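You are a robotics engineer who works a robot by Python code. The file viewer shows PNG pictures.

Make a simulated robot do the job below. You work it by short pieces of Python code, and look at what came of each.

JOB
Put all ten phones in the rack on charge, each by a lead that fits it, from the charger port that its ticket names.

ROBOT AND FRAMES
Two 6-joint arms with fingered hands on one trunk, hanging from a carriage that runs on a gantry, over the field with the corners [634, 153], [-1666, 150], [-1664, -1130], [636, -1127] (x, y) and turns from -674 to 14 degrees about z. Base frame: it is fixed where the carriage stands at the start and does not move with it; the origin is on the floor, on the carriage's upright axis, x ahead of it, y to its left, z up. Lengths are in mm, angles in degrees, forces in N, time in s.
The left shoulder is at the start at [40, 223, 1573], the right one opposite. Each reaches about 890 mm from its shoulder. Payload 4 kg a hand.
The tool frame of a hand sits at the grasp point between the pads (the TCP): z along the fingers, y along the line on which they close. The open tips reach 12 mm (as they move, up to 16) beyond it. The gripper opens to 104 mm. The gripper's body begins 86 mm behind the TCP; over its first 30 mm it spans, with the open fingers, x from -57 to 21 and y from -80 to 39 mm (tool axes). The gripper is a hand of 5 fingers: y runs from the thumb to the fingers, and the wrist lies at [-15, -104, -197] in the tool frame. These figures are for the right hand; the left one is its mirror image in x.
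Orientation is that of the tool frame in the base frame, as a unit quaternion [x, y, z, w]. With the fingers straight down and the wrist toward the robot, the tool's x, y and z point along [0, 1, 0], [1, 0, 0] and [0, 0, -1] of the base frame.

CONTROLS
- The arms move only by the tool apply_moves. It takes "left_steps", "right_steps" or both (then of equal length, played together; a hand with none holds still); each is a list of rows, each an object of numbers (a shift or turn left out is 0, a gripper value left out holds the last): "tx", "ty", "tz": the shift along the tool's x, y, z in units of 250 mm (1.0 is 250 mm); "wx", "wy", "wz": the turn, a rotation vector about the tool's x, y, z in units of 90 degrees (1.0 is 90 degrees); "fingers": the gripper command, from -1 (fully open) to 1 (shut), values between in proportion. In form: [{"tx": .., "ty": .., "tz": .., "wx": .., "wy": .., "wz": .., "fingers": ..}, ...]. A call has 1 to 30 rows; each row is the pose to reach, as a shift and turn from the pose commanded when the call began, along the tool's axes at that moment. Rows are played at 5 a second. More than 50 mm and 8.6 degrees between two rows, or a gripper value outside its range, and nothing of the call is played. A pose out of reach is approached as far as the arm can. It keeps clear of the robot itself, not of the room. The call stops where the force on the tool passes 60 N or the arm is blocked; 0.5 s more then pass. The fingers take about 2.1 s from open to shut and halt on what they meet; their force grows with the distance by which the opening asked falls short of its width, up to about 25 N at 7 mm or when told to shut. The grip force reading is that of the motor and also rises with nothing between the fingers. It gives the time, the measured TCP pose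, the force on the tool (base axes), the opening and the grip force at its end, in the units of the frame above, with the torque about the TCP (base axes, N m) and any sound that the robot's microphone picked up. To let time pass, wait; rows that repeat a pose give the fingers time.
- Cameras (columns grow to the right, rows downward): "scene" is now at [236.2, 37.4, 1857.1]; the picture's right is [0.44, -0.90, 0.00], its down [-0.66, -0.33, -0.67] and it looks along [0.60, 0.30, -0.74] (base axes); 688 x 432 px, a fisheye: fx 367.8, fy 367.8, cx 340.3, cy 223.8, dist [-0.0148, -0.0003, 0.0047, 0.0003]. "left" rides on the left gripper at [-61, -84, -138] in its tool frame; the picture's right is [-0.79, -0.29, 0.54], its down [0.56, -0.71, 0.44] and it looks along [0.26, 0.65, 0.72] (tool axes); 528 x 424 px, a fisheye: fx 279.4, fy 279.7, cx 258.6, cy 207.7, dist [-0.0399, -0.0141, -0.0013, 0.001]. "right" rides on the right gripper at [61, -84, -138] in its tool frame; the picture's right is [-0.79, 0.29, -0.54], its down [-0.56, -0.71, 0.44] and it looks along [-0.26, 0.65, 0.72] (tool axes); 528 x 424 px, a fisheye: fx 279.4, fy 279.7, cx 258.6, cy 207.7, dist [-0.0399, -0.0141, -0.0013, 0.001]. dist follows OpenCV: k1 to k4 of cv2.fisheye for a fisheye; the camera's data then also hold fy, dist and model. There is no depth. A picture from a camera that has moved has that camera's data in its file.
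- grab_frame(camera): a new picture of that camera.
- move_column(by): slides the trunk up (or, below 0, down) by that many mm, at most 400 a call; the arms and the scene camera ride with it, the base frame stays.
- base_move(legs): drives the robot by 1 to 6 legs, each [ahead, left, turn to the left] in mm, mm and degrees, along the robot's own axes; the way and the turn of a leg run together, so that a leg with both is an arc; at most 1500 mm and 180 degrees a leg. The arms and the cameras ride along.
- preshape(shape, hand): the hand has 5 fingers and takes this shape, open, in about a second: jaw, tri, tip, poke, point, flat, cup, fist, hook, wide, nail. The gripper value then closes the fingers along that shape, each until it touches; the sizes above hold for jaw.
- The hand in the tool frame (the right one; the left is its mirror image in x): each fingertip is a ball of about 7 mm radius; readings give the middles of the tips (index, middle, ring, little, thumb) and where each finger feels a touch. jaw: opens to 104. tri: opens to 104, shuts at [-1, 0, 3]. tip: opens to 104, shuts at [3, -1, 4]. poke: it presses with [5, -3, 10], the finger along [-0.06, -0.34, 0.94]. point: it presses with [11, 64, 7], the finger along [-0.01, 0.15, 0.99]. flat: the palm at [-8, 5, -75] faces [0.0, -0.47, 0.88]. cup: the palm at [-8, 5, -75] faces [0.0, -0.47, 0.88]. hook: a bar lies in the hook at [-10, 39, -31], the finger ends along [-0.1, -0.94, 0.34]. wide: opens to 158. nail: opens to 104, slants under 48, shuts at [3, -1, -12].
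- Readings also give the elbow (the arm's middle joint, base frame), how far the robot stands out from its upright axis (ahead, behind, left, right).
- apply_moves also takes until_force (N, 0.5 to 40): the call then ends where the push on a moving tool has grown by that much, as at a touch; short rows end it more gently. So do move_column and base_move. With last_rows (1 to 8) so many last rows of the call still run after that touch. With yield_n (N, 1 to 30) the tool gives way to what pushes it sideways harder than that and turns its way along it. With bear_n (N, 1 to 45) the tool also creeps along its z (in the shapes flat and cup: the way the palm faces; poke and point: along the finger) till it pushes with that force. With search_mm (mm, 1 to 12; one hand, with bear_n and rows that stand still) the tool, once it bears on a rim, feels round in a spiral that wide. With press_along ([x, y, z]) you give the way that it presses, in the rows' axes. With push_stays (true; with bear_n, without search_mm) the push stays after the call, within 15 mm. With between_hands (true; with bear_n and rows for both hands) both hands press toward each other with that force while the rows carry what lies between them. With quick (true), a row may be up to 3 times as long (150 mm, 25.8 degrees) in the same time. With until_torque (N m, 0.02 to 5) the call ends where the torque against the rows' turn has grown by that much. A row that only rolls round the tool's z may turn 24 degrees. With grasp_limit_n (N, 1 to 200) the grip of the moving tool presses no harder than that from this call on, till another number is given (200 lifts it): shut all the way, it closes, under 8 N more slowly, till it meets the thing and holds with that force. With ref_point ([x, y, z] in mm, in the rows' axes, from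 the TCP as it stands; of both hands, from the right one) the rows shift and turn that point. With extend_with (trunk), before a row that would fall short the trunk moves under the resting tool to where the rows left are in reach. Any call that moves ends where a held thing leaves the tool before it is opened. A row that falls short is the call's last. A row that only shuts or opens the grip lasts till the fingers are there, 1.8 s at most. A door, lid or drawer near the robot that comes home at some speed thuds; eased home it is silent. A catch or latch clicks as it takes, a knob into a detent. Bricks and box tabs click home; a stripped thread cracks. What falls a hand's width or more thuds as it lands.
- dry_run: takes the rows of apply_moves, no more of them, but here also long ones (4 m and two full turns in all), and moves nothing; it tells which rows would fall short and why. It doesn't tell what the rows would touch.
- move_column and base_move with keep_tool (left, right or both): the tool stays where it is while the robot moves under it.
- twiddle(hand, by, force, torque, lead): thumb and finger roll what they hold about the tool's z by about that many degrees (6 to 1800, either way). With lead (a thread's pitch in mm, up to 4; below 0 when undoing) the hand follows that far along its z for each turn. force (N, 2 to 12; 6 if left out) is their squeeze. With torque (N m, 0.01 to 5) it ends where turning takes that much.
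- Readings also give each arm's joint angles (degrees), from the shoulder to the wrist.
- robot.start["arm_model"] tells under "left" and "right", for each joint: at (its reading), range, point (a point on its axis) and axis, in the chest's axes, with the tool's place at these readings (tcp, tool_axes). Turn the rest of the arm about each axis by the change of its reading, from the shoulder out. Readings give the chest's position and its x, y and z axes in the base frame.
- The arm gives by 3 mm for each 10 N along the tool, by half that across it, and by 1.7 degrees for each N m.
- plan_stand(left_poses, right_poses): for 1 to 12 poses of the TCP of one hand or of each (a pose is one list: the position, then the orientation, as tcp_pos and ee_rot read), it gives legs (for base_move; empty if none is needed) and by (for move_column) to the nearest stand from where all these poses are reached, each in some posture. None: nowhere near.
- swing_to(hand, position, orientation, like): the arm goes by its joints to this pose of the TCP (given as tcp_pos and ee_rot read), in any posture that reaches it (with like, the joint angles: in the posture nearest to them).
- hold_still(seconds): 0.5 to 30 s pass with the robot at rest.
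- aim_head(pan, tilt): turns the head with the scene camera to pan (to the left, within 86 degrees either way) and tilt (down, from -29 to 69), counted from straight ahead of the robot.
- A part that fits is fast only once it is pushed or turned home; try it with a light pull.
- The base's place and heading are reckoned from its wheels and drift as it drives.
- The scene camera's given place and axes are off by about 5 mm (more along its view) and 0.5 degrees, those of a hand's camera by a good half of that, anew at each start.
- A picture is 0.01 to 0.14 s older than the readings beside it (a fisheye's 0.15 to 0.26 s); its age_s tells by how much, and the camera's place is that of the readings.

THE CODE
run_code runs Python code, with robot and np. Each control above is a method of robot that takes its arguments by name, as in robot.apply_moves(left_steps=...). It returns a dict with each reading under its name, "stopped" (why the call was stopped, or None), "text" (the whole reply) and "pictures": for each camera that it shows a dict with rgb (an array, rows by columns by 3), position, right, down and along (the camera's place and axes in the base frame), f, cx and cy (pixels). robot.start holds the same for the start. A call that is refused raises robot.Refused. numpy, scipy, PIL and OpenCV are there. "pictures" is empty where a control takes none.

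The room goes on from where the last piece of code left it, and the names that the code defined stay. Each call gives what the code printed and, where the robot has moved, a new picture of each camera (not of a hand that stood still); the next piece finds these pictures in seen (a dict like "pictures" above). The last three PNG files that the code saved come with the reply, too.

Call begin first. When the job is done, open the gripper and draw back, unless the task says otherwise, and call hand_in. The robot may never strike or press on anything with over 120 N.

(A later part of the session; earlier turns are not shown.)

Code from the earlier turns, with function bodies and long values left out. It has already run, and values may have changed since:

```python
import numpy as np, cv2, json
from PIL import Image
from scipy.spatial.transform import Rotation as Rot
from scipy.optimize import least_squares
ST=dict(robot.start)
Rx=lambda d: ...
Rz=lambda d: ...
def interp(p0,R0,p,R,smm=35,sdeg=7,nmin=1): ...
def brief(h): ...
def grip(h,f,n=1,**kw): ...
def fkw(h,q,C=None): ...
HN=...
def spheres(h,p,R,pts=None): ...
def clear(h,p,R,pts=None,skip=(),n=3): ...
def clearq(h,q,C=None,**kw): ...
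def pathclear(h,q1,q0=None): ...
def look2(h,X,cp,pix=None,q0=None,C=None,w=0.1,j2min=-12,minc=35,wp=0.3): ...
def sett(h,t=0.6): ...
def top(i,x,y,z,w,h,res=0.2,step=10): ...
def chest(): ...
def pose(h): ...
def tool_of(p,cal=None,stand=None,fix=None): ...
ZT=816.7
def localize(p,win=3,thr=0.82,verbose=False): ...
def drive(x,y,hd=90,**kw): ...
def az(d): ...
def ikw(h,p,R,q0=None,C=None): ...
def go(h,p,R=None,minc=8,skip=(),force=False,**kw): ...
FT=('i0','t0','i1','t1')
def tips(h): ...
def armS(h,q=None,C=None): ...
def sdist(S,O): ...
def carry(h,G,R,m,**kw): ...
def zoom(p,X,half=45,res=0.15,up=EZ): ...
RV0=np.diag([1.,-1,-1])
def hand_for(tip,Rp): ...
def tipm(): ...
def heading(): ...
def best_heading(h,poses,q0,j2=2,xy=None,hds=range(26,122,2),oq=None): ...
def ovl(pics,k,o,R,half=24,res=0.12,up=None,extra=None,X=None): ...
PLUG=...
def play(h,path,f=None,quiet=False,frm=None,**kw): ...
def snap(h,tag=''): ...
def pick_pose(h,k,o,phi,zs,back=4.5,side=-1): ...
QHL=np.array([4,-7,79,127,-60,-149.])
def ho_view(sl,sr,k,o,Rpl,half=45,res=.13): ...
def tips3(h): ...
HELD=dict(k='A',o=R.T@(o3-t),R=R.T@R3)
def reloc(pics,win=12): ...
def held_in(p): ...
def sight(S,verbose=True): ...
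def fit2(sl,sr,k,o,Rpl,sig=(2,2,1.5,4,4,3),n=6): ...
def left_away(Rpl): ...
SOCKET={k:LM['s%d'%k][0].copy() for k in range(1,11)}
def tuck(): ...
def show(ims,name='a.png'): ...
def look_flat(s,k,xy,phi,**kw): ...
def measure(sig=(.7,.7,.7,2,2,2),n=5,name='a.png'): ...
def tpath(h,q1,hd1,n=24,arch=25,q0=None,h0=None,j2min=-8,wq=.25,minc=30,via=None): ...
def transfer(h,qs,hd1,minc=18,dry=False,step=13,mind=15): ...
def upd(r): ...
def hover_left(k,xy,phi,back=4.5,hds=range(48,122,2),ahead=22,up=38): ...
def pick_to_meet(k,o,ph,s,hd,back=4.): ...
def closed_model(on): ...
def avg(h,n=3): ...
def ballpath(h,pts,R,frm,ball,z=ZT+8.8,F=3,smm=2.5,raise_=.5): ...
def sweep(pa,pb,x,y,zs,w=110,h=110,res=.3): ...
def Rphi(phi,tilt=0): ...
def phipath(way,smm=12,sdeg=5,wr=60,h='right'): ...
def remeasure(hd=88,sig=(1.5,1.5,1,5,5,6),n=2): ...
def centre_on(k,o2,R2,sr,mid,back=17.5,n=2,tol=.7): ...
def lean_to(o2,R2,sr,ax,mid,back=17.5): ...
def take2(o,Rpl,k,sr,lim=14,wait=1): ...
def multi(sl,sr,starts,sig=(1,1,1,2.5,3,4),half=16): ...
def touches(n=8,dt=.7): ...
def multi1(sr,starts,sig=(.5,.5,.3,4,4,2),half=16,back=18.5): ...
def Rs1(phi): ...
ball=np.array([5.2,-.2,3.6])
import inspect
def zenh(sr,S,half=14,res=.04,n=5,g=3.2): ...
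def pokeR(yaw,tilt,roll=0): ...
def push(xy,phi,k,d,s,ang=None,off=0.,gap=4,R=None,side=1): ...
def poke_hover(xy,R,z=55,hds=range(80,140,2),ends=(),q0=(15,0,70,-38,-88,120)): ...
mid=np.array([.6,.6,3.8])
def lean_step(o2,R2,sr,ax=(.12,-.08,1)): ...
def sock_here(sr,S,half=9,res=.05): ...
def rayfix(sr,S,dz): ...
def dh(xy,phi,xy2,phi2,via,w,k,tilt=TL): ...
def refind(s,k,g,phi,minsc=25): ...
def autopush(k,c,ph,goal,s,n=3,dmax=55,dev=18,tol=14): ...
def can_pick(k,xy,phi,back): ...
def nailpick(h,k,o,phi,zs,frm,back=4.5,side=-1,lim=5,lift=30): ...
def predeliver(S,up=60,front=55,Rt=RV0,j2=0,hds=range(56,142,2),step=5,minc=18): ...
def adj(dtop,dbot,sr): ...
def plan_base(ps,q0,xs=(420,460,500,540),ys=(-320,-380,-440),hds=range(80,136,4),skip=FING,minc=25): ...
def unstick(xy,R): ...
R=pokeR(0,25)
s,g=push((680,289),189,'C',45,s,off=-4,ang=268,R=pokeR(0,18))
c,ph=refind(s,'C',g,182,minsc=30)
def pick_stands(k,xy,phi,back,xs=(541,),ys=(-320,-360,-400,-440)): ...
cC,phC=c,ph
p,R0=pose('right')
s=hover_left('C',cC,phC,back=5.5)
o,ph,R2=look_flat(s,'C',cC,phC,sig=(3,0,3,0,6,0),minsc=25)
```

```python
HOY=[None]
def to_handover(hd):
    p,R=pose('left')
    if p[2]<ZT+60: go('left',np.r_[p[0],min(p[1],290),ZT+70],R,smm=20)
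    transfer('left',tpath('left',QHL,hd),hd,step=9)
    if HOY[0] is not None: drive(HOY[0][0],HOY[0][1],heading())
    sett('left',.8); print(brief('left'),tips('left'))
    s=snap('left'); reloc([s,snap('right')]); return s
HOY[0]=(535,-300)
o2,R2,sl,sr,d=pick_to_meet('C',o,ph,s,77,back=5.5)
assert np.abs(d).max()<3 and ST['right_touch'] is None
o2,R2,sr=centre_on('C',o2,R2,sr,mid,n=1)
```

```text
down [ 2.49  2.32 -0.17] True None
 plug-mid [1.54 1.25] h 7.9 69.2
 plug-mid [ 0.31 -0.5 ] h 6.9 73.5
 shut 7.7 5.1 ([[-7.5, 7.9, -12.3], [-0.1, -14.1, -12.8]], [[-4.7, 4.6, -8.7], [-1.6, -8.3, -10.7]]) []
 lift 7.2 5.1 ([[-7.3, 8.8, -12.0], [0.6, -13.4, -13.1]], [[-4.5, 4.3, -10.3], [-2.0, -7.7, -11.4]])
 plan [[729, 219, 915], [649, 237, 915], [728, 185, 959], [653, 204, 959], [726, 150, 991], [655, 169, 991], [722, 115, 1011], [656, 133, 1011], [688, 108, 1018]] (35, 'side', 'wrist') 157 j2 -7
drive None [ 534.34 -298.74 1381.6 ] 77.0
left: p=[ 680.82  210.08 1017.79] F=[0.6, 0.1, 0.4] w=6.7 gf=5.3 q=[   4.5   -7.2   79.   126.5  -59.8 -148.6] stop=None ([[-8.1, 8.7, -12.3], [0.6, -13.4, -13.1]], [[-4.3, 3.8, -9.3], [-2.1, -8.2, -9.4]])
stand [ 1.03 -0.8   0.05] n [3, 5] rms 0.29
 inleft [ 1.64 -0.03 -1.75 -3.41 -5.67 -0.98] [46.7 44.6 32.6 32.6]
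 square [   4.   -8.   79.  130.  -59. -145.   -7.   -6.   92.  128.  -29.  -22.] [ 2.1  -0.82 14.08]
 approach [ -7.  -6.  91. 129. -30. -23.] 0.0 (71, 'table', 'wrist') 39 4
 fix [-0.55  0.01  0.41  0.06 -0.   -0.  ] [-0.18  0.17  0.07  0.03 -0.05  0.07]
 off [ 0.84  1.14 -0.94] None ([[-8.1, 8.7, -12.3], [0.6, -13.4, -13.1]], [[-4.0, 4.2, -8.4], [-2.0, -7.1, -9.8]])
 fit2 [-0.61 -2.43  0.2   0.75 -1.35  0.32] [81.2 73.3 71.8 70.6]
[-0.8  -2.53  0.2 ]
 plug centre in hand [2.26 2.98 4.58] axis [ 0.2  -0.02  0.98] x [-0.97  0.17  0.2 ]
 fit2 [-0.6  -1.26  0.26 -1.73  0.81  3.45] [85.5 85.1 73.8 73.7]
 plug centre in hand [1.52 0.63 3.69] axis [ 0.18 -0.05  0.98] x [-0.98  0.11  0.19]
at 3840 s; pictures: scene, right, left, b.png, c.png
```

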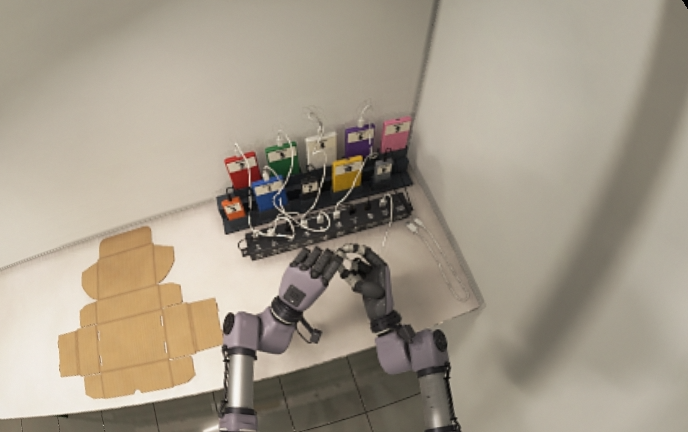

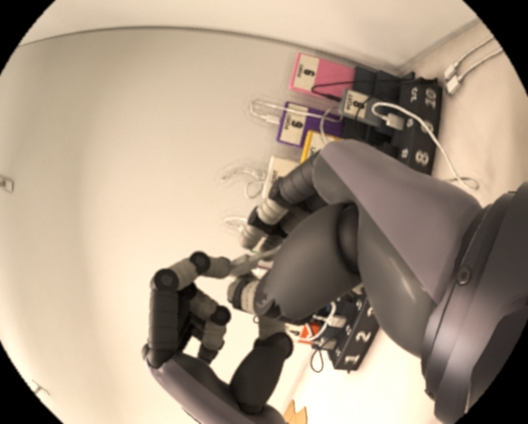

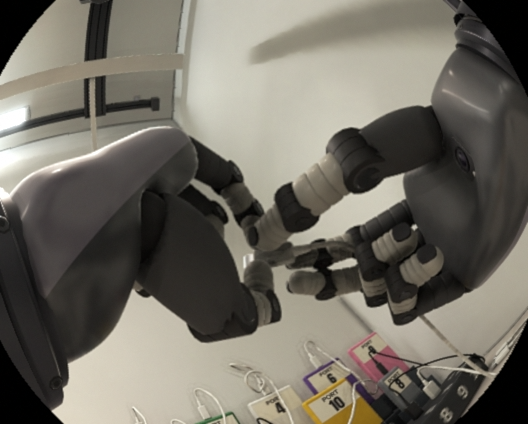

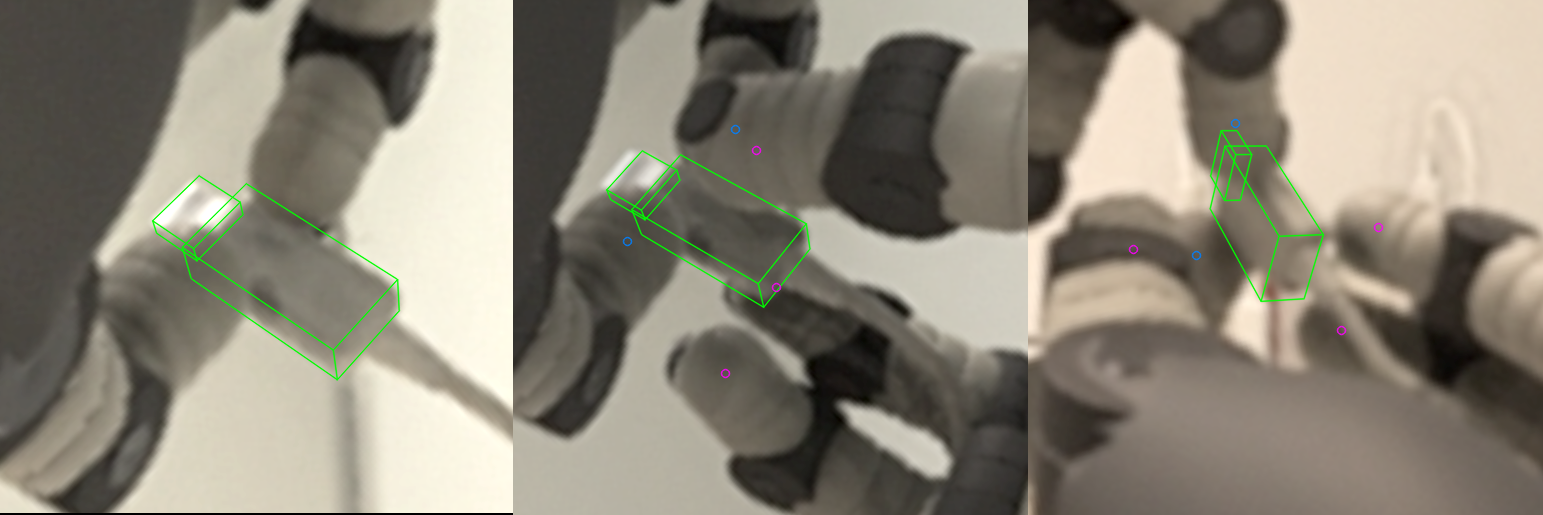

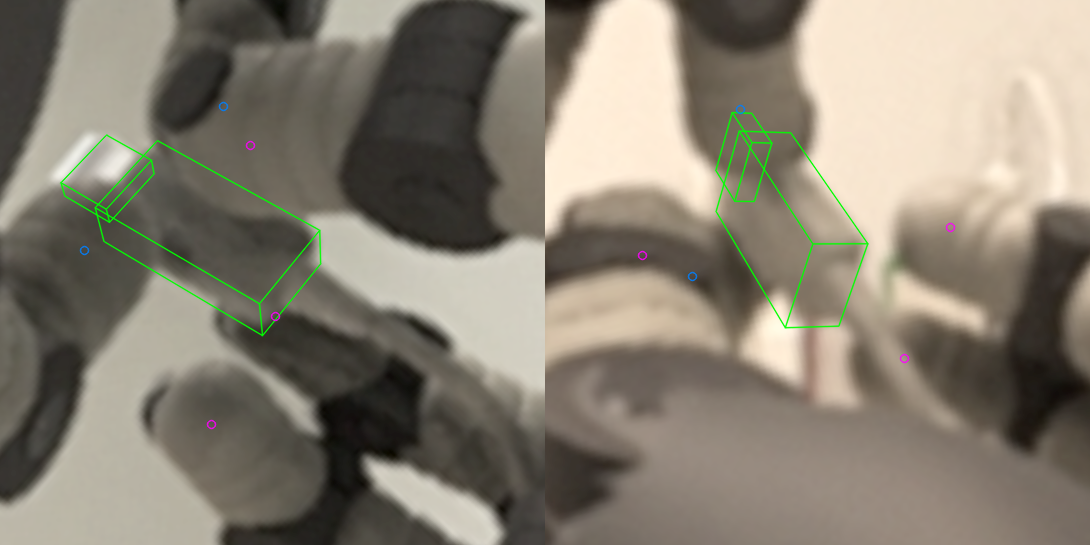

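```python
closed_model(True); S=np.array(SOCKET[9]); keep=dict(HELD)
for ax in((0,-.06),(.05,-.2),(.12,-.08),(.2,-.1),(.2,-.18),(.28,-.12)):
    z=np.r_[ax,1.]; z/=np.linalg.norm(z); x=np.array([-.9,.43,0]); x-=z*(x@z); x/=np.linalg.norm(x); HELD.update(k='C',R=np.array([x,np.cross(z,x),z]).T,o=np.array([1.5,1,3.6])+z*17.8)
    pn,Rn=hand_for(S,RV0); b=best_heading('right',[(pn,Rn)],[30,0,60,0,-60,20],j2=0,hds=range(60,120,2),xy=(535,-272))
    print(ax,clear('right',pn-[0,0,7],Rn,n=4),b,None if b is None else clearq('right',b[2],(np.array([535,-272,1382.]),Rz(b[1])),n=2))
HELD.update(keep); closed_model(False)
```

```text
(0, -0.06) [(1, 'side', 'l'), (10, 'back', 'i3'), (10, 'backrow', 't0'), (69, 'C6', 't2')] (np.float64(11.568088527257412), 94, array([ 60.,  12.,  32., -10., -55.,  24.])) [(-5, 'side', 'l'), (12, 'back', 'i3')]
(0.05, -0.2) [(6, 'side', 'l'), (9, 'backrow', 't0'), (16, 'back', 'i2'), (66, 'C6', 't2')] (np.float64(5.824178862589793), 90, array([ 58.,   6.,  33., -20., -47.,  28.])) [(4, 'side', 'l'), (14, 'back', 'i2')]
(0.12, -0.08) [(7, 'back', 'i3'), (7, 'side', 'l'), (10, 'backrow', 'i0'), (63, 'C6', 't2')] (np.float64(11.952012648478863), 96, array([ 58.,  12.,  34., -17., -57.,  26.])) [(6, 'side', 'l'), (8, 'back', 'i3')]
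(0.2, -0.1) [(6, 'back', 'i3'), (10, 'backrow', 'i0'), (11, 'side', 'l'), (59, 'C6', 't2')] (np.float64(10.66271039229018), 96, array([ 59.,  11.,  32., -23., -56.,  27.])) [(4, 'back', 'i3'), (7, 'side', 'l')]
(0.2, -0.18) [(10, 'backrow', 't0'), (12, 'back', 'i2'), (13, 'side', 'l'), (59, 'C6', 't2')] (np.float64(8.286054180089602), 94, array([ 56.,   8.,  35., -27., -52.,  29.])) [(10, 'back', 'i2'), (17, 'side', 'l')]
(0.28, -0.12) [(5, 'back', 'i3'), (10, 'backrow', 'i0'), (16, 'side', 'l'), (56, 'C6', 't2')] (np.float64(11.832402252309173), 98, array([ 56.,  12.,  35., -27., -58.,  28.])) [(5, 'back', 'i3'), (14, 'side', 'l')]
at 3840 s; pictures: none, as the robot has not moved
```

```python
for ax in((.26,-.1,1),(.3,-.12,1),(.34,-.12,1),(.3,-.16,1)): print(ax); lean_to(o2,R2,sr,ax,mid)
print(tips('left'))
```

```text
(0.26, -0.1, 1)
 lean [ -9.  -9.  99. 111. -24. -10.] 0.04 hands 0.3 -> 2.9 (np.int64(0),) [(70, 'table', 'wrist')]
(0.3, -0.12, 1)
 lean [-10. -11. 101. 101. -23.  -2.] 0.02 hands 0.3 -> 2.9 (np.int64(0),) [(78, 'table', 'wrist')]
(0.34, -0.12, 1)
 lean [-11. -13. 103.  92. -23.   4.] 0.05 hands 0.3 -> 2.7 (np.int64(0),) [(85, 'table', 'wrist')]
(0.3, -0.16, 1)
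 lean [-11. -13. 102.  98. -21.  -0.] 0.03 hands 0.3 -> 3.2 (np.int64(0),) [(82, 'table', 'wrist')]
([[-8.1, 8.7, -12.3], [0.6, -13.4, -13.1]], [[-3.6, 3.7, -8.8], [-2.2, -8.2, -9.5]])
at 3840 s; pictures: none, as the robot has not moved
```

```python
pn,Rn,D,q=lean_to(o2,R2,sr,(.29,-.11,1),mid)
t,R=tool_of(sr); play('right',interp(t,R,pn,Rn,smm=3,sdeg=2)+[(pn,Rn)],frm=(t,R)); sett('right',.5); print(ST['right_touch'],tips('left'),brief('right'))
sl=snap('left'); sr=snap('right'); localize(sl,4); localize(sr,4); o2,R2=fit2(sl,sr,'C',o2+R2[:,2]*.8,R2@Rz(-3),sig=(1.5,1.5,1.2,3,3,3))
o2,R2,sr=centre_on('C',o2,R2,sr,mid,n=1,tol=.8); sl=snap('left'); localize(sl,4); Image.fromarray(ho_view(sl,sr,'C',o2,R2,30,.11)).save('c.png')
```

```text
lean [-10. -11. 101. 104. -23.  -4.] 0.03 hands 0.3 -> 2.9 (np.int64(0),) [(76, 'table', 'wrist')]
None ([[-8.1, 8.7, -12.3], [0.6, -13.4, -13.1]], [[-4.4, 3.9, -9.3], [-2.1, -8.4, -10.3]]) right: p=[ 687.31  193.48 1019.53] F=[0.2, -0.3, 0.5] w=21.1 gf=0.1 q=[ -9.4 -10.2 100.  105.6 -23.3  -5.9] stop=None
 fit2 [ 0.3   0.25 -0.82 -0.21  0.5   2.61] [82.7 82.7 82.7 82.7]
 plug centre in hand [0.97 0.99 4.34] axis [ 0.26 -0.1   0.96] x [-0.96  0.11  0.27]
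at 3842 s; pictures: scene, right, c.png
```

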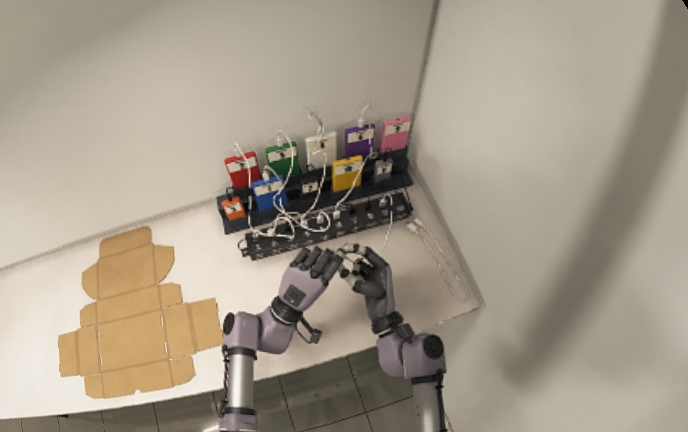

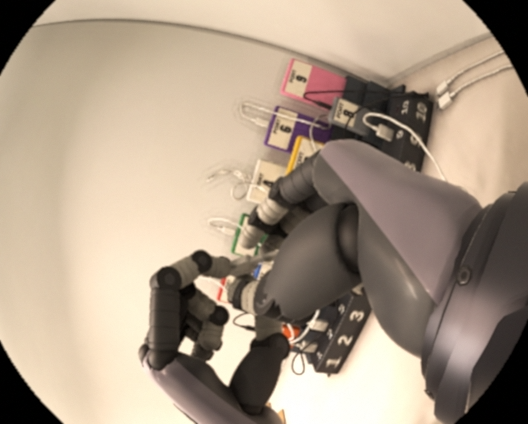

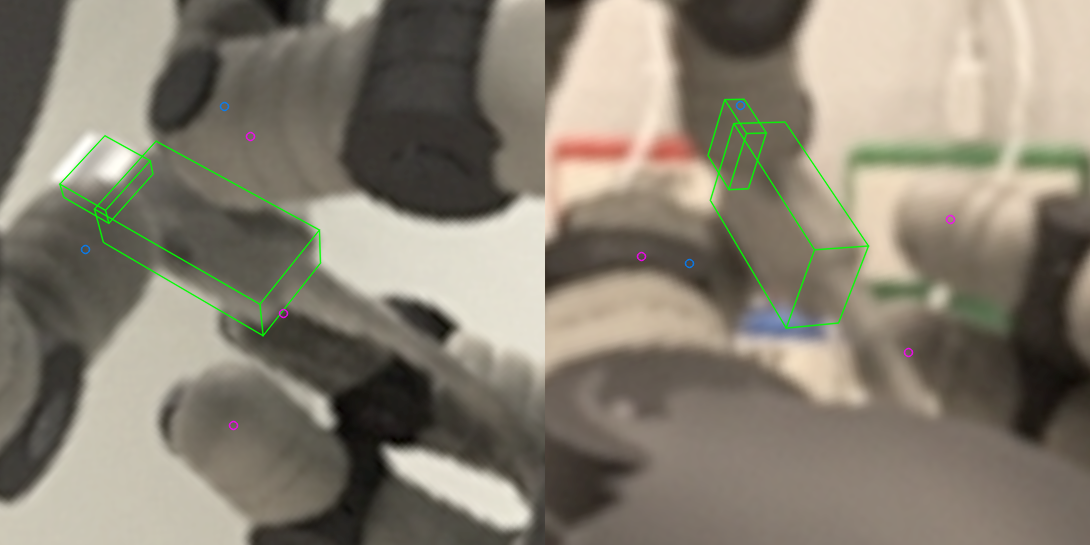

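```python
o2=o2+R2[:,2]*1.2; t,R=tool_of(sr); play('right',[(t+R2[:,2]*1.6,R)]*2,frm=(t,R)); sett('right',.5); sr=snap('right'); localize(sr,4); print(ST['right_touch'],tips('left'))
take2(o2,R2,'C',sr); grip('right',1,3,grasp_limit_n=19); touches(6,.7)
HELD['R']=HELD['R']@Rz(-14); sl,sr=measure((1.2,1.2,1.5,4,5,4))
```

```text
None ([[-8.1, 8.7, -12.3], [0.6, -13.4, -13.1]], [[-2.9, 3.8, -7.9], [-2.4, -8.2, -9.6]])
 closed 0.2 8.0 ([[5.9, 7.9, 4.7], [-11.0, 1.7, 3.7], [-1.8, -7.2, 3.6]], [[5.1, 3.7, 5.1], [-5.2, 0.6, 2.9], [-0.3, -1.7, 3.8]])
 held 0.2 14.2 ([[5.9, 7.9, 4.7], [-10.8, 0.2, 2.5], [-1.0, -7.3, 3.2]], [[5.1, 3.8, 5.0], [-5.4, -1.6, 3.4], [0.6, -2.8, 4.5]])
 contacts [[5.1, 4.4, 4.9], [-4.7, -0.8, 2.1], [-1.2, -2.0, 3.2]] tips [[5.9, 7.9, 4.7], [-9.8, 0.3, 1.8], [-0.3, -6.1, 3.6]] gf 18.9
 fit2 [ 1.08 -0.32 -0.33 -0.5   7.9  -4.1 ] [76.9 76.7 76.4 66.7]
 HELD [ 3.2  -0.37 20.34] [ 0.14 -0.06  0.99] [-0.9   0.42  0.15] tip [ 4.13 -0.75 26.96]
at 3855 s; pictures: scene, right, left, a.png
```

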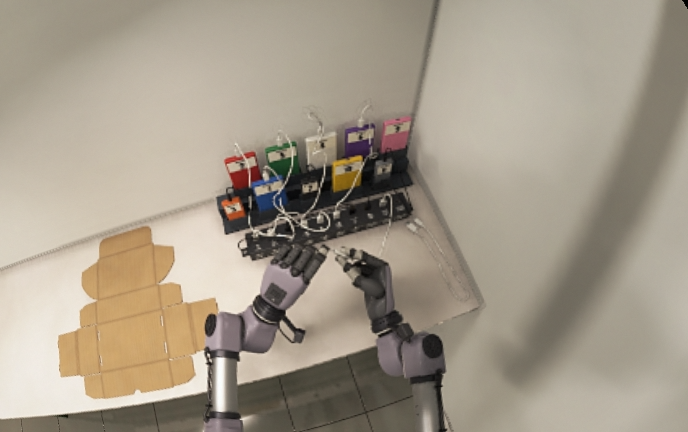

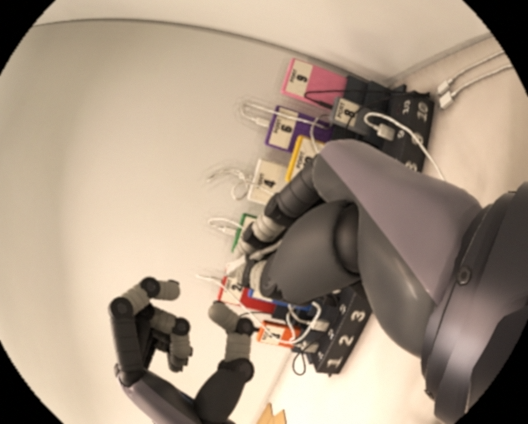

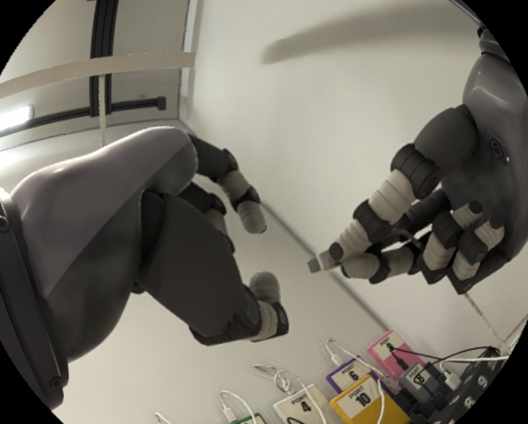

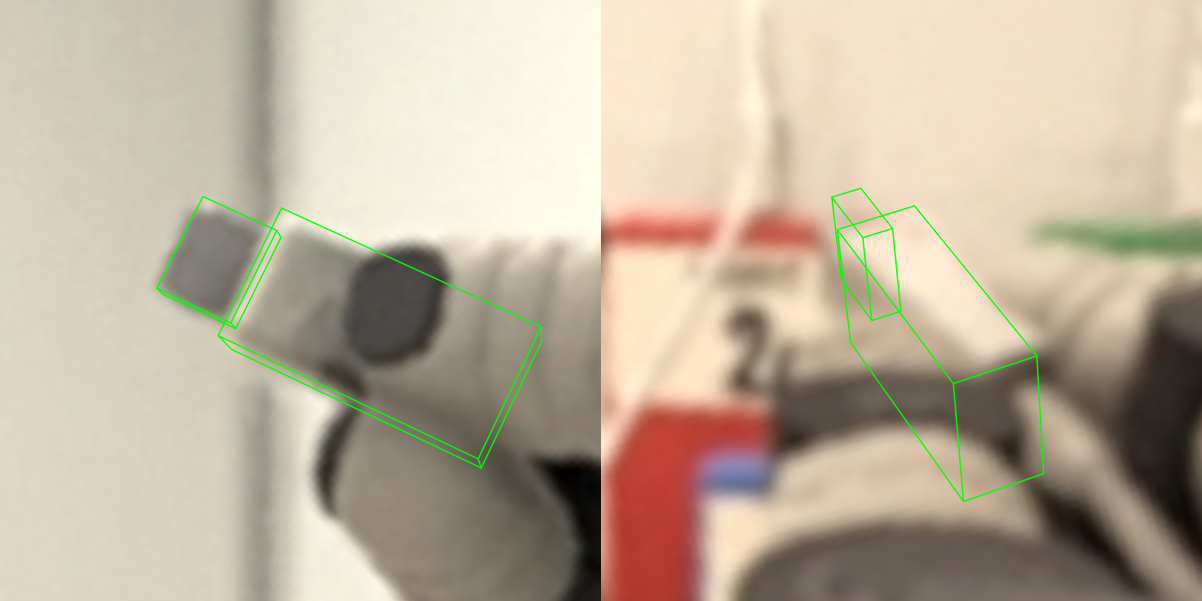

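```python
grip('right',1,4,grasp_limit_n=21); touches(6,1.5); sl=avg('left',3); sr=avg('right',3); localize(sl,4); localize(sr,4)
res=multi(sl,sr,[(np.array([0,0,0]),0,0,0),(np.array([0,.7,0]),-3,0,0),(np.array([0,1.2,0]),-6,2,3)],sig=(1,1,1,3,3,3),half=16)
```

```text
contacts [[5.1, 4.8, 5.0], [nan, nan, nan], [-1.1, -1.2, 3.0]] tips [[5.5, 9.7, 5.2], [-10.1, -0.3, 1.4], [-1.4, -5.2, 2.7]] gf 14.8
79.5 [ 2.82 -0.08 20.25] [ 0.1  -0.05  0.99] [-0.88  0.46  0.12]
79.4 [ 2.79 -0.11 20.28] [ 0.1  -0.06  0.99] [-0.88  0.45  0.12]
78.2 [ 2.2  -1.05 20.22] [ 0.08 -0.1   0.99] [-0.9   0.41  0.11]
at 3868 s; pictures: scene, a.png
```

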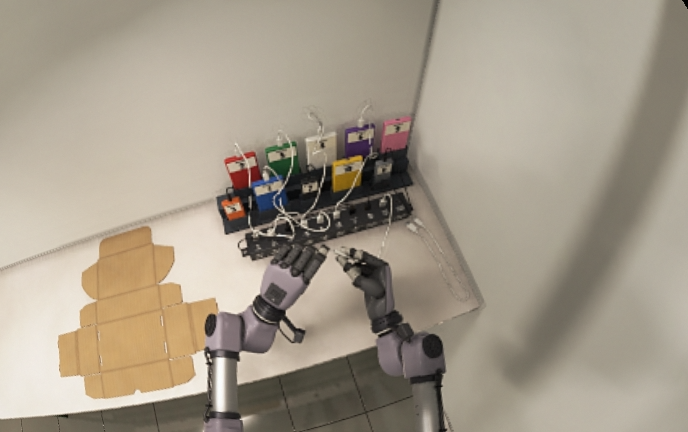

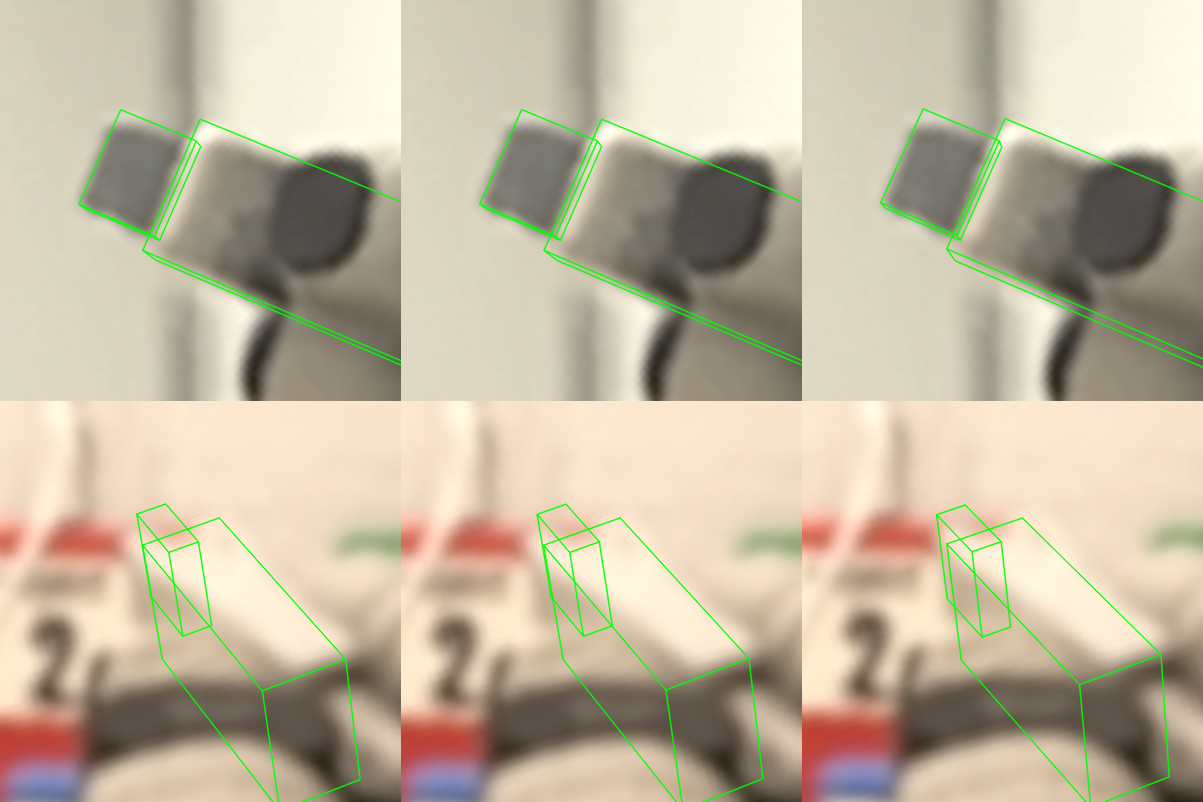

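```python
HELD.update(o=res[2][0]+np.array([-.3,0,0]),R=res[2][1]@Rx(-.7)); print(HELD['R'].T); closed_model(True); S=np.array(SOCKET[9])
pn,Rn=hand_for(S,RV0); print(clear('right',pn-[0,0,7],Rn,n=5))
for xy in((535,-272),(535,-240),(500,-240),(500,-210)):
    b=best_heading('right',[(pn-[0,0,7],Rn)],[30,0,60,0,-60,20],j2=0,hds=range(60,120,2),xy=xy); C=(np.array([xy[0],xy[1],1382.]),Rz(b[1])); p_,R_,pts=fkw('right',b[2],C); Sp=spheres('right',p_,R_,pts)
    print(xy,b,{n:int(1000-x[0]-x[3]) for n,x in zip(HN,Sp) if 1000-x[0]-x[3]<60})
```

```text
[[-0.9   0.41  0.11]
 [-0.42 -0.9  -0.07]
 [ 0.07 -0.11  0.99]]
[(6, 'side', 'l'), (9, 'backrow', 't0'), (11, 'back', 'i2'), (64, 'C6', 't2'), (77, 'B8', 't0')]
(535, -272) (np.float64(10.206743749197582), 94, array([ 58.,  10.,  33., -16., -52.,  26.])) {'m': 43, 'r': 28, 'l': 9, 'lt': 36, 'lk': 16, 'mk': 38, 'palm': 36, 'palm2': 51, 'wrist': 52}
(535, -240) (np.float64(1.9999999999999993), 86, array([ 58.,   2.,  33., -20., -52.,  25.])) {'i0': 58, 'i1': 59, 'i2': 57, 'i3': 59, 't0': 59, 'm': 36, 'r': 20, 'l': 2, 'mt': 53, 'lt': 29, 'lk': 9, 'mk': 30, 'palm': 29, 'palm2': 45, 'wrist': 46}
(500, -240) (np.float64(7.049659008061306), 88, array([ 58.,   7.,  34., -15., -52.,  22.])) {'m': 40, 'r': 25, 'l': 7, 'mt': 58, 'lt': 34, 'lk': 13, 'mk': 35, 'palm': 33, 'palm2': 49, 'wrist': 50}
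(500, -210) (np.float64(2.0000000000000013), 82, array([ 56.,   1.,  38., -17., -54.,  20.])) {'m': 39, 'r': 23, 'l': 5, 'mt': 56, 'lt': 32, 'lk': 12, 'mk': 33, 'palm': 32, 'palm2': 47, 'wrist': 48}
at 3868 s; pictures: none, as the robot has not moved
```

```python
left_away(R2); drive(533,-252,heading())
pp,_=hand_for(np.array([S[0]-45,385,S[2]+60]),RV0); C=(chest()[0],Rz(88)); q,e=ikw('right',pp,Rn,[35,0,85,-20,-85,20],C); print(q,e)
transfer('right',tpath('right',q,88,arch=0,minc=50),88,step=4,minc=15); sett('right',.6); sr=snap('right'); reloc([sr]); print(brief('right'),tips3('right'))
o_,R_=held_in(sr); show([ovl([sr],'C',o_,R_,17,.06,X=o_-R_[:,2]*2),zoom(sr,S,60,.2)[0]])
```

```text
drive None [ 533.12 -252.36 1382.4 ] 77.1
[ 37.14   0.15  87.43 -18.47 -84.8   16.34] 0.008029070367040652
 plan [[736, 261, 1038], [703, 272, 1038], [800, 308, 1065], [764, 324, 1065], [873, 352, 1093], [834, 372, 1093], [887, 384, 1108]] (37, 'side', 'wrist') 214 j2 -11
stand [ 0.4  -1.03  0.01] n [9] rms 0.43
right: p=[ 885.95  384.59 1109.57] F=[0.0, 0.1, 0.6] w=0.2 gf=14.5 q=[ 37.6   0.4  87.7 -18.2 -84.9  16.2] stop=None ([[6.1, 8.7, 5.5], [-10.1, -0.3, 1.4], [-1.4, -5.2, 2.7]], [[5.1, 4.8, 4.6], None, [0.0, -0.9, 2.8]])
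at 3888 s; pictures: scene, right, left, a.png
```

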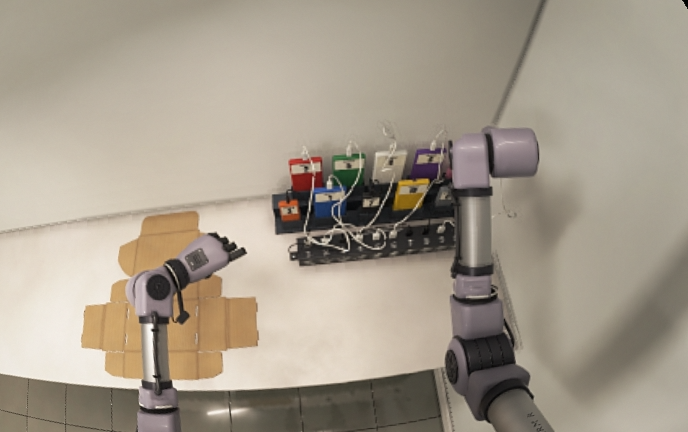

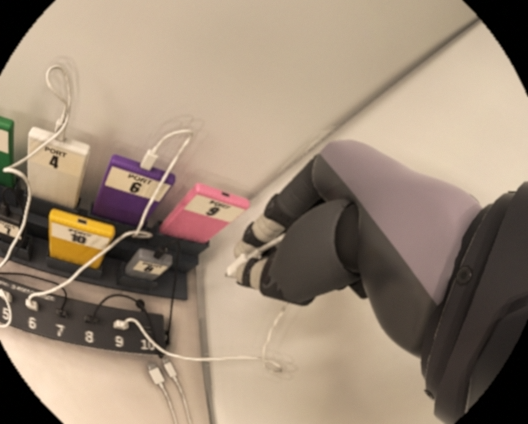

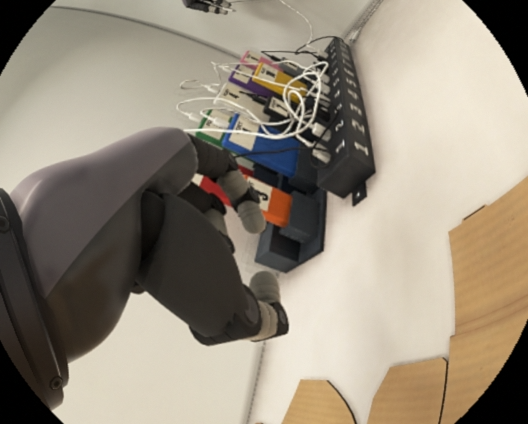

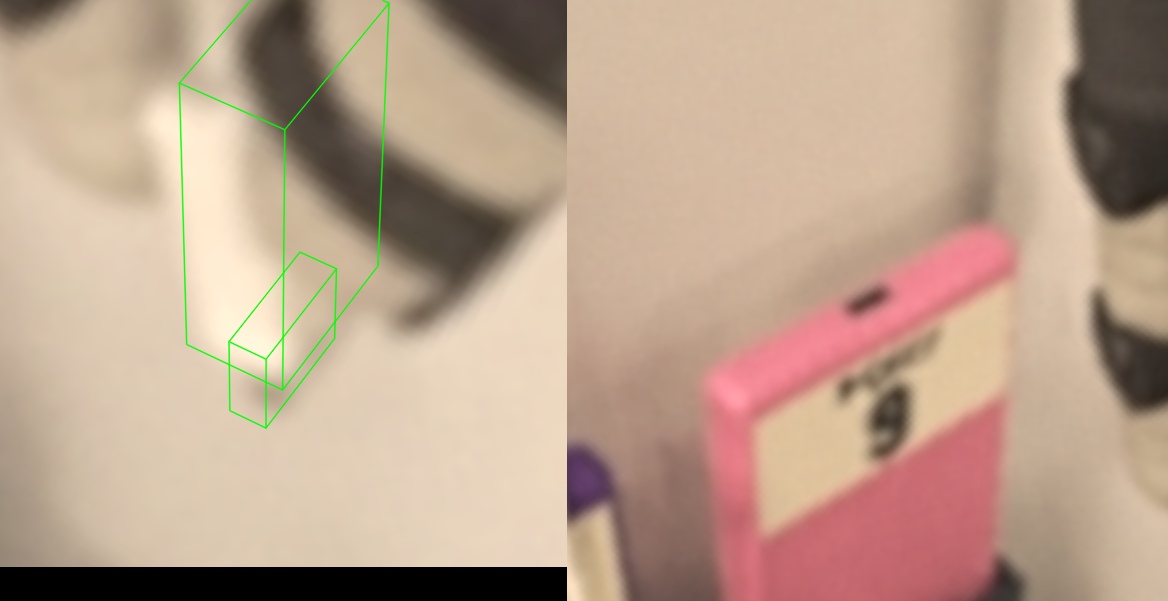

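```python
carry('right',np.array([898,470,1052.]),Rn,tipm(),minc=5); sr,e=sight(S); touches(3,.5); sr=avg('right',4); localize(sr,3)
res=multi1(sr,[(np.zeros(3),0,6,0),(np.zeros(3),0,12,0),(np.zeros(3),-3,9,0)],sig=(.6,.6,.4,4,5,2),half=17,back=16.5)
```

```text
tip-socket [-33.98 -40.84  29.89] tilt [ 0.28 -0.35  0.17]
 contacts [[4.9, 6.0, 4.8], [nan, nan, nan], [-0.6, -0.8, 2.6]] tips [[6.1, 8.7, 5.5], [-9.0, -1.4, 3.0], [-0.7, -4.5, 2.4]] gf 14.7
32.4 [ 1.45 -0.19 20.35] [ 0.02 -0.07  1.  ] [-0.9   0.42  0.05] pivot [1.08 0.9  3.89]
30.5 [ 0.68  0.7  20.44] [-0.04 -0.01  1.  ] [-0.9   0.43 -0.03] pivot [1.26 0.88 3.95]
30.7 [ 1.36 -0.27 20.37] [ 0.02 -0.07  1.  ] [-0.9   0.43  0.05] pivot [1.1  0.91 3.91]
at 3891 s; pictures: scene, right, a.png
```

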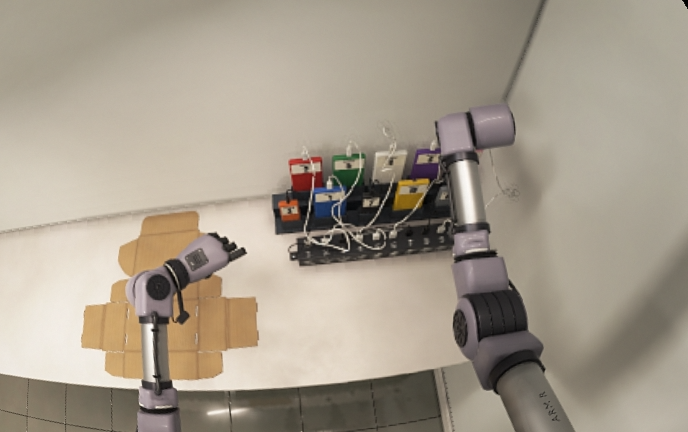

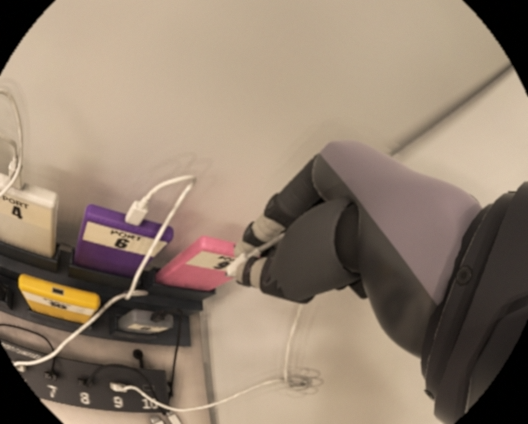

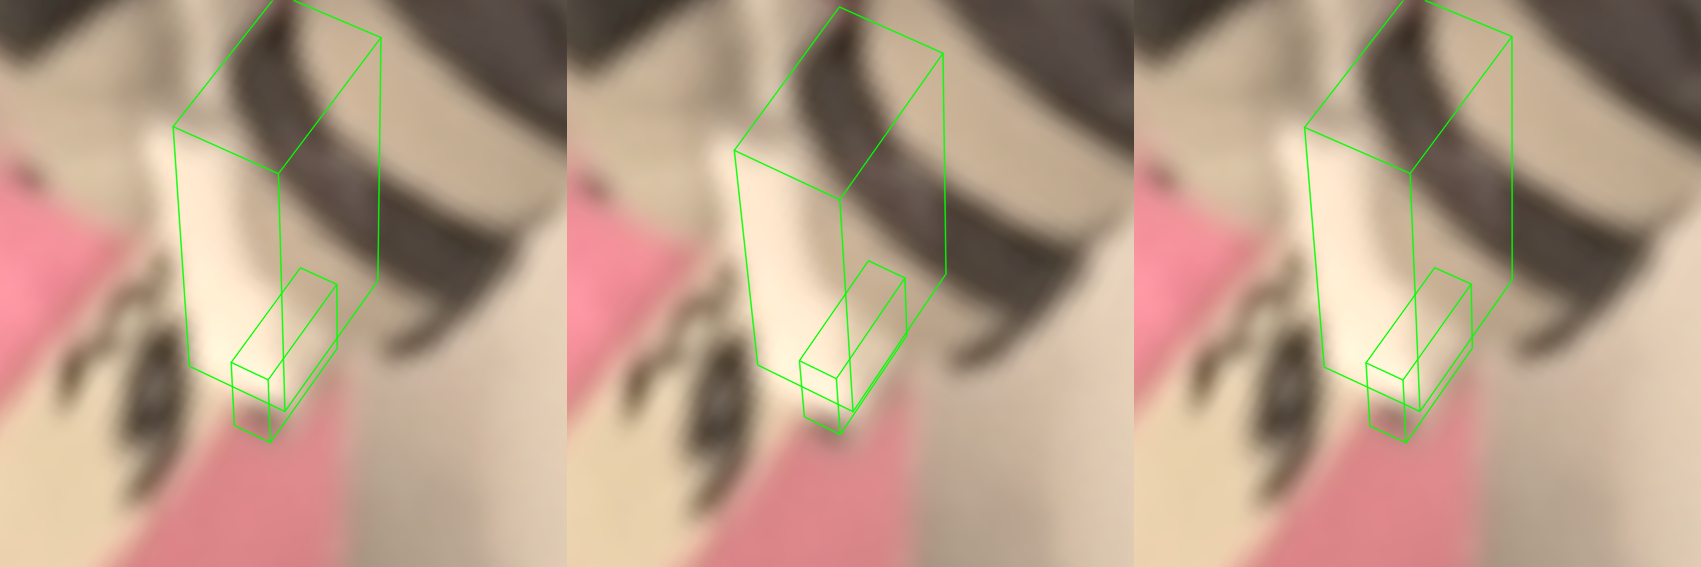

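```python
carry('right',np.array([880,420,1062.]),Rn,tipm(),minc=5); carry('right',np.array([825,385,1066.]),Rn,tipm(),minc=5); sett('right',.6); sr=avg('right',6); localize(sr,3)
o_,R_=held_in(sr); X=o_-R_[:,2]*6; im,f,g=zoom(sr,X,17,.04); show([im,ovl([sr],'C',o_,R_,17,.04,X=X)]); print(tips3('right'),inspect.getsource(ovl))
```

```text
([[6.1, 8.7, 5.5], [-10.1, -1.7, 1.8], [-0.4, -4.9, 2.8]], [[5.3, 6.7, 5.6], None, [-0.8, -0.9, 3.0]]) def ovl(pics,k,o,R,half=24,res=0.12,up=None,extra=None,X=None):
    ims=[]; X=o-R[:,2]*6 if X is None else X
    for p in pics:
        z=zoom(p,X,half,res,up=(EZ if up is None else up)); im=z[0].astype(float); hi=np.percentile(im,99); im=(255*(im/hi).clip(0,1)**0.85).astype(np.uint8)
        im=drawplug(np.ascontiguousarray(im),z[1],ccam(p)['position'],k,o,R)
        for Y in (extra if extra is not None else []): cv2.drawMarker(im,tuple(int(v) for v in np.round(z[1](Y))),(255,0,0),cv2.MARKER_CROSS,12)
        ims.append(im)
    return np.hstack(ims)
at 3894 s; pictures: scene, right, a.png
```

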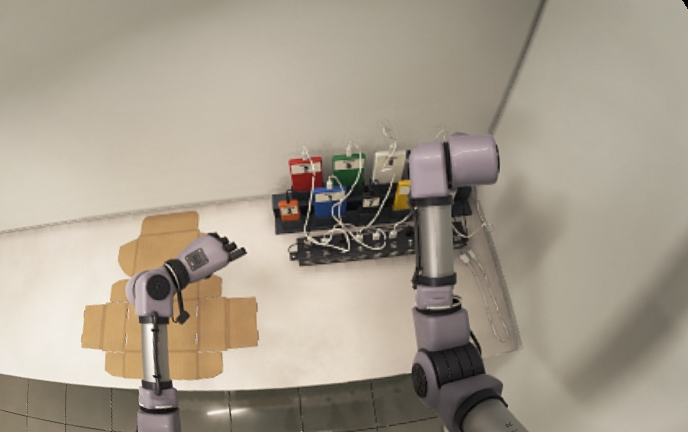

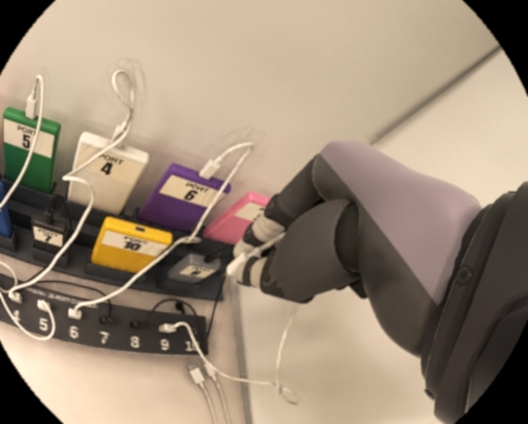

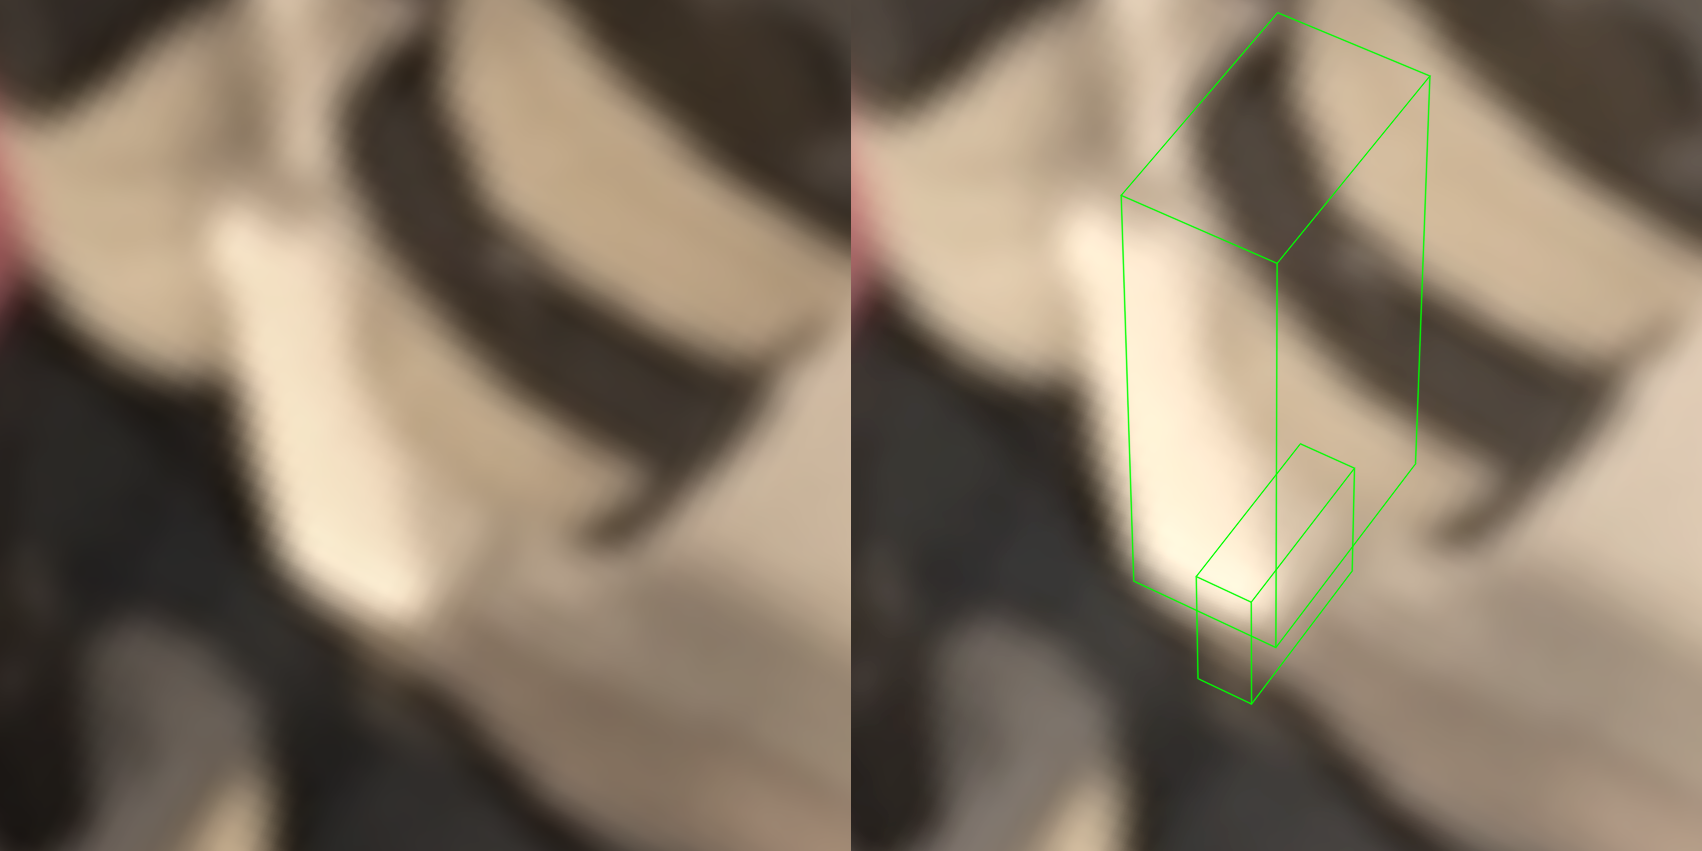

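```python
for cp,q0 in(((700,340,1075),[20,-5,80,100,-50,-120]),((700,300,1075),[20,-5,80,60,-50,-80]),((720,290,1040),[4,-8,80,128,-57,-148])):
    q=look2('left',X,cp,q0=q0,j2min=-10); print(int(sdist(armS('left',q),armS('right')).min()),pathclear('left',q))
```

```text
look left q [  58.  -10.    8.  148.  -63. -157.] tcp [ 639.  485. 1145.] cam [ 594.  339. 1064.] pix [534. 156.] [(56, 'back', 't0')]
122 (9, 'C1', 't0')
look left q [  56.  -10.    8.  147.  -65. -150.] tcp [ 643.  465. 1128.] cam [ 592.  318. 1052.] pix [516. 200.] [(58, 'C5', 't1')]
126 (13, 'C1', 't0')
look left q [  53.  -10.    8.  150.  -69. -157.] tcp [ 635.  450. 1105.] cam [ 593.  304. 1023.] pix [497. 175.] [(51, 'C1', 't2')]
131 (22, 'C1', 't0')
at 3894 s; pictures: none, as the robot has not moved
```

```python
T,F=touches(6,.5); pc=(T[0]+T[2])/2; t,R=tool_of(sr); W,H,L=PLUG['C']['body']
def corners(o,Rm):
    ow,Rw=t+R@o,R@Rm; return f(np.array([ow+Rw@v for v in([-W/2,-H/2,-L],[-W/2,-H/2,0],[-W/2,H/2,0])]))
print(corners(HELD['o'],HELD['R']).round(0))
meas=np.array([[203,210],[281,575],[420,637.]]); o0,R0=HELD['o'].copy(),HELD['R'].copy(); piv0=o0-R0[:,2]*16.5; print(piv0,pc)
def mk(x): Rm=R0@Rot.from_rotvec(np.radians(x[3:])).as_matrix(); return piv0+R0@x[:3]+Rm[:,2]*16.5,Rm
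def res_(x):
    o,Rm=mk(x); return np.r_[((corners(o,Rm)-meas)/6).ravel(),(Rm[:,1]@(pc-o))/.7,x[0]/.7,x[2]/.5,x[5]/3,x[3]/10,x[4]/10]
sol=least_squares(res_,np.zeros(6)); o1,R1=mk(sol.x); print(sol.x,o1,R1.T,res_(sol.x))
show([ovl([sr],'C',t+R@o1,R@R1,17,.05,X=X)])
```

```text
contacts [[5.2, 6.0, 5.3], [nan, nan, nan], [-0.7, -1.0, 3.4]] tips [[6.1, 8.7, 5.5], [-10.1, -1.7, 1.8], [-0.4, -4.9, 2.8]] gf 15.2
[[270. 195.]
 [282. 581.]
 [424. 647.]]
[0.7  0.76 3.86] [2.24 2.48 4.33]
[-0.57 -1.87  0.32 -4.34  4.61  0.14] [ 1.5  -0.19 20.57] [[-0.91  0.42  0.03]
 [-0.42 -0.9  -0.14]
 [-0.03 -0.14  0.99]] [ 0.01 -0.23 -0.11  0.19  0.08 -0.38 -0.53 -0.81  0.64  0.05 -0.43  0.46]
Traceback (most recent call last):
  File "code57", line 6, in ovl
    z=zoom(p,X,half,res,up=(EZ if up is None else up)); im=z[0].astype(float); hi=np.percentile(im,99); im=(255*(im/hi).clip(0,1)**0.85).astype(np.uint8)
  File "code41", line 3, in zoom
    X=np.array(X,float); c=ccam(p); d=X-c['position']; d/=np.linalg.norm(d); ex=np.cross(d,up); ex/=np.linalg.norm(ex); ey=np.cross(ex,d)
                           ~~~~^^^
  File "code29", line 44, in ccam
    cal=CAL[h] if cal is None else cal; t,R=tool_of(p,cal,stand,fix)
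                                            ~~~~~~~^^^^^^^^^^^^^^^^^
  File "code29", line 36, in tool_of
    t,R=W(STAND[p['st']] if stand is None else stand,*corr_pose(h,p['q'],p['chest'],t,R,cal))
        ~^^^^^^^^^^^^^^^^^^^^^^^^^^^^^^^^^^^^^^^^^^^^^^^^^^^^^^^^^^^^^^^^^^^^^^^^^^^^^^^^^^^^
TypeError: 'float' object is not callable
at 3897 s; pictures: scene
```

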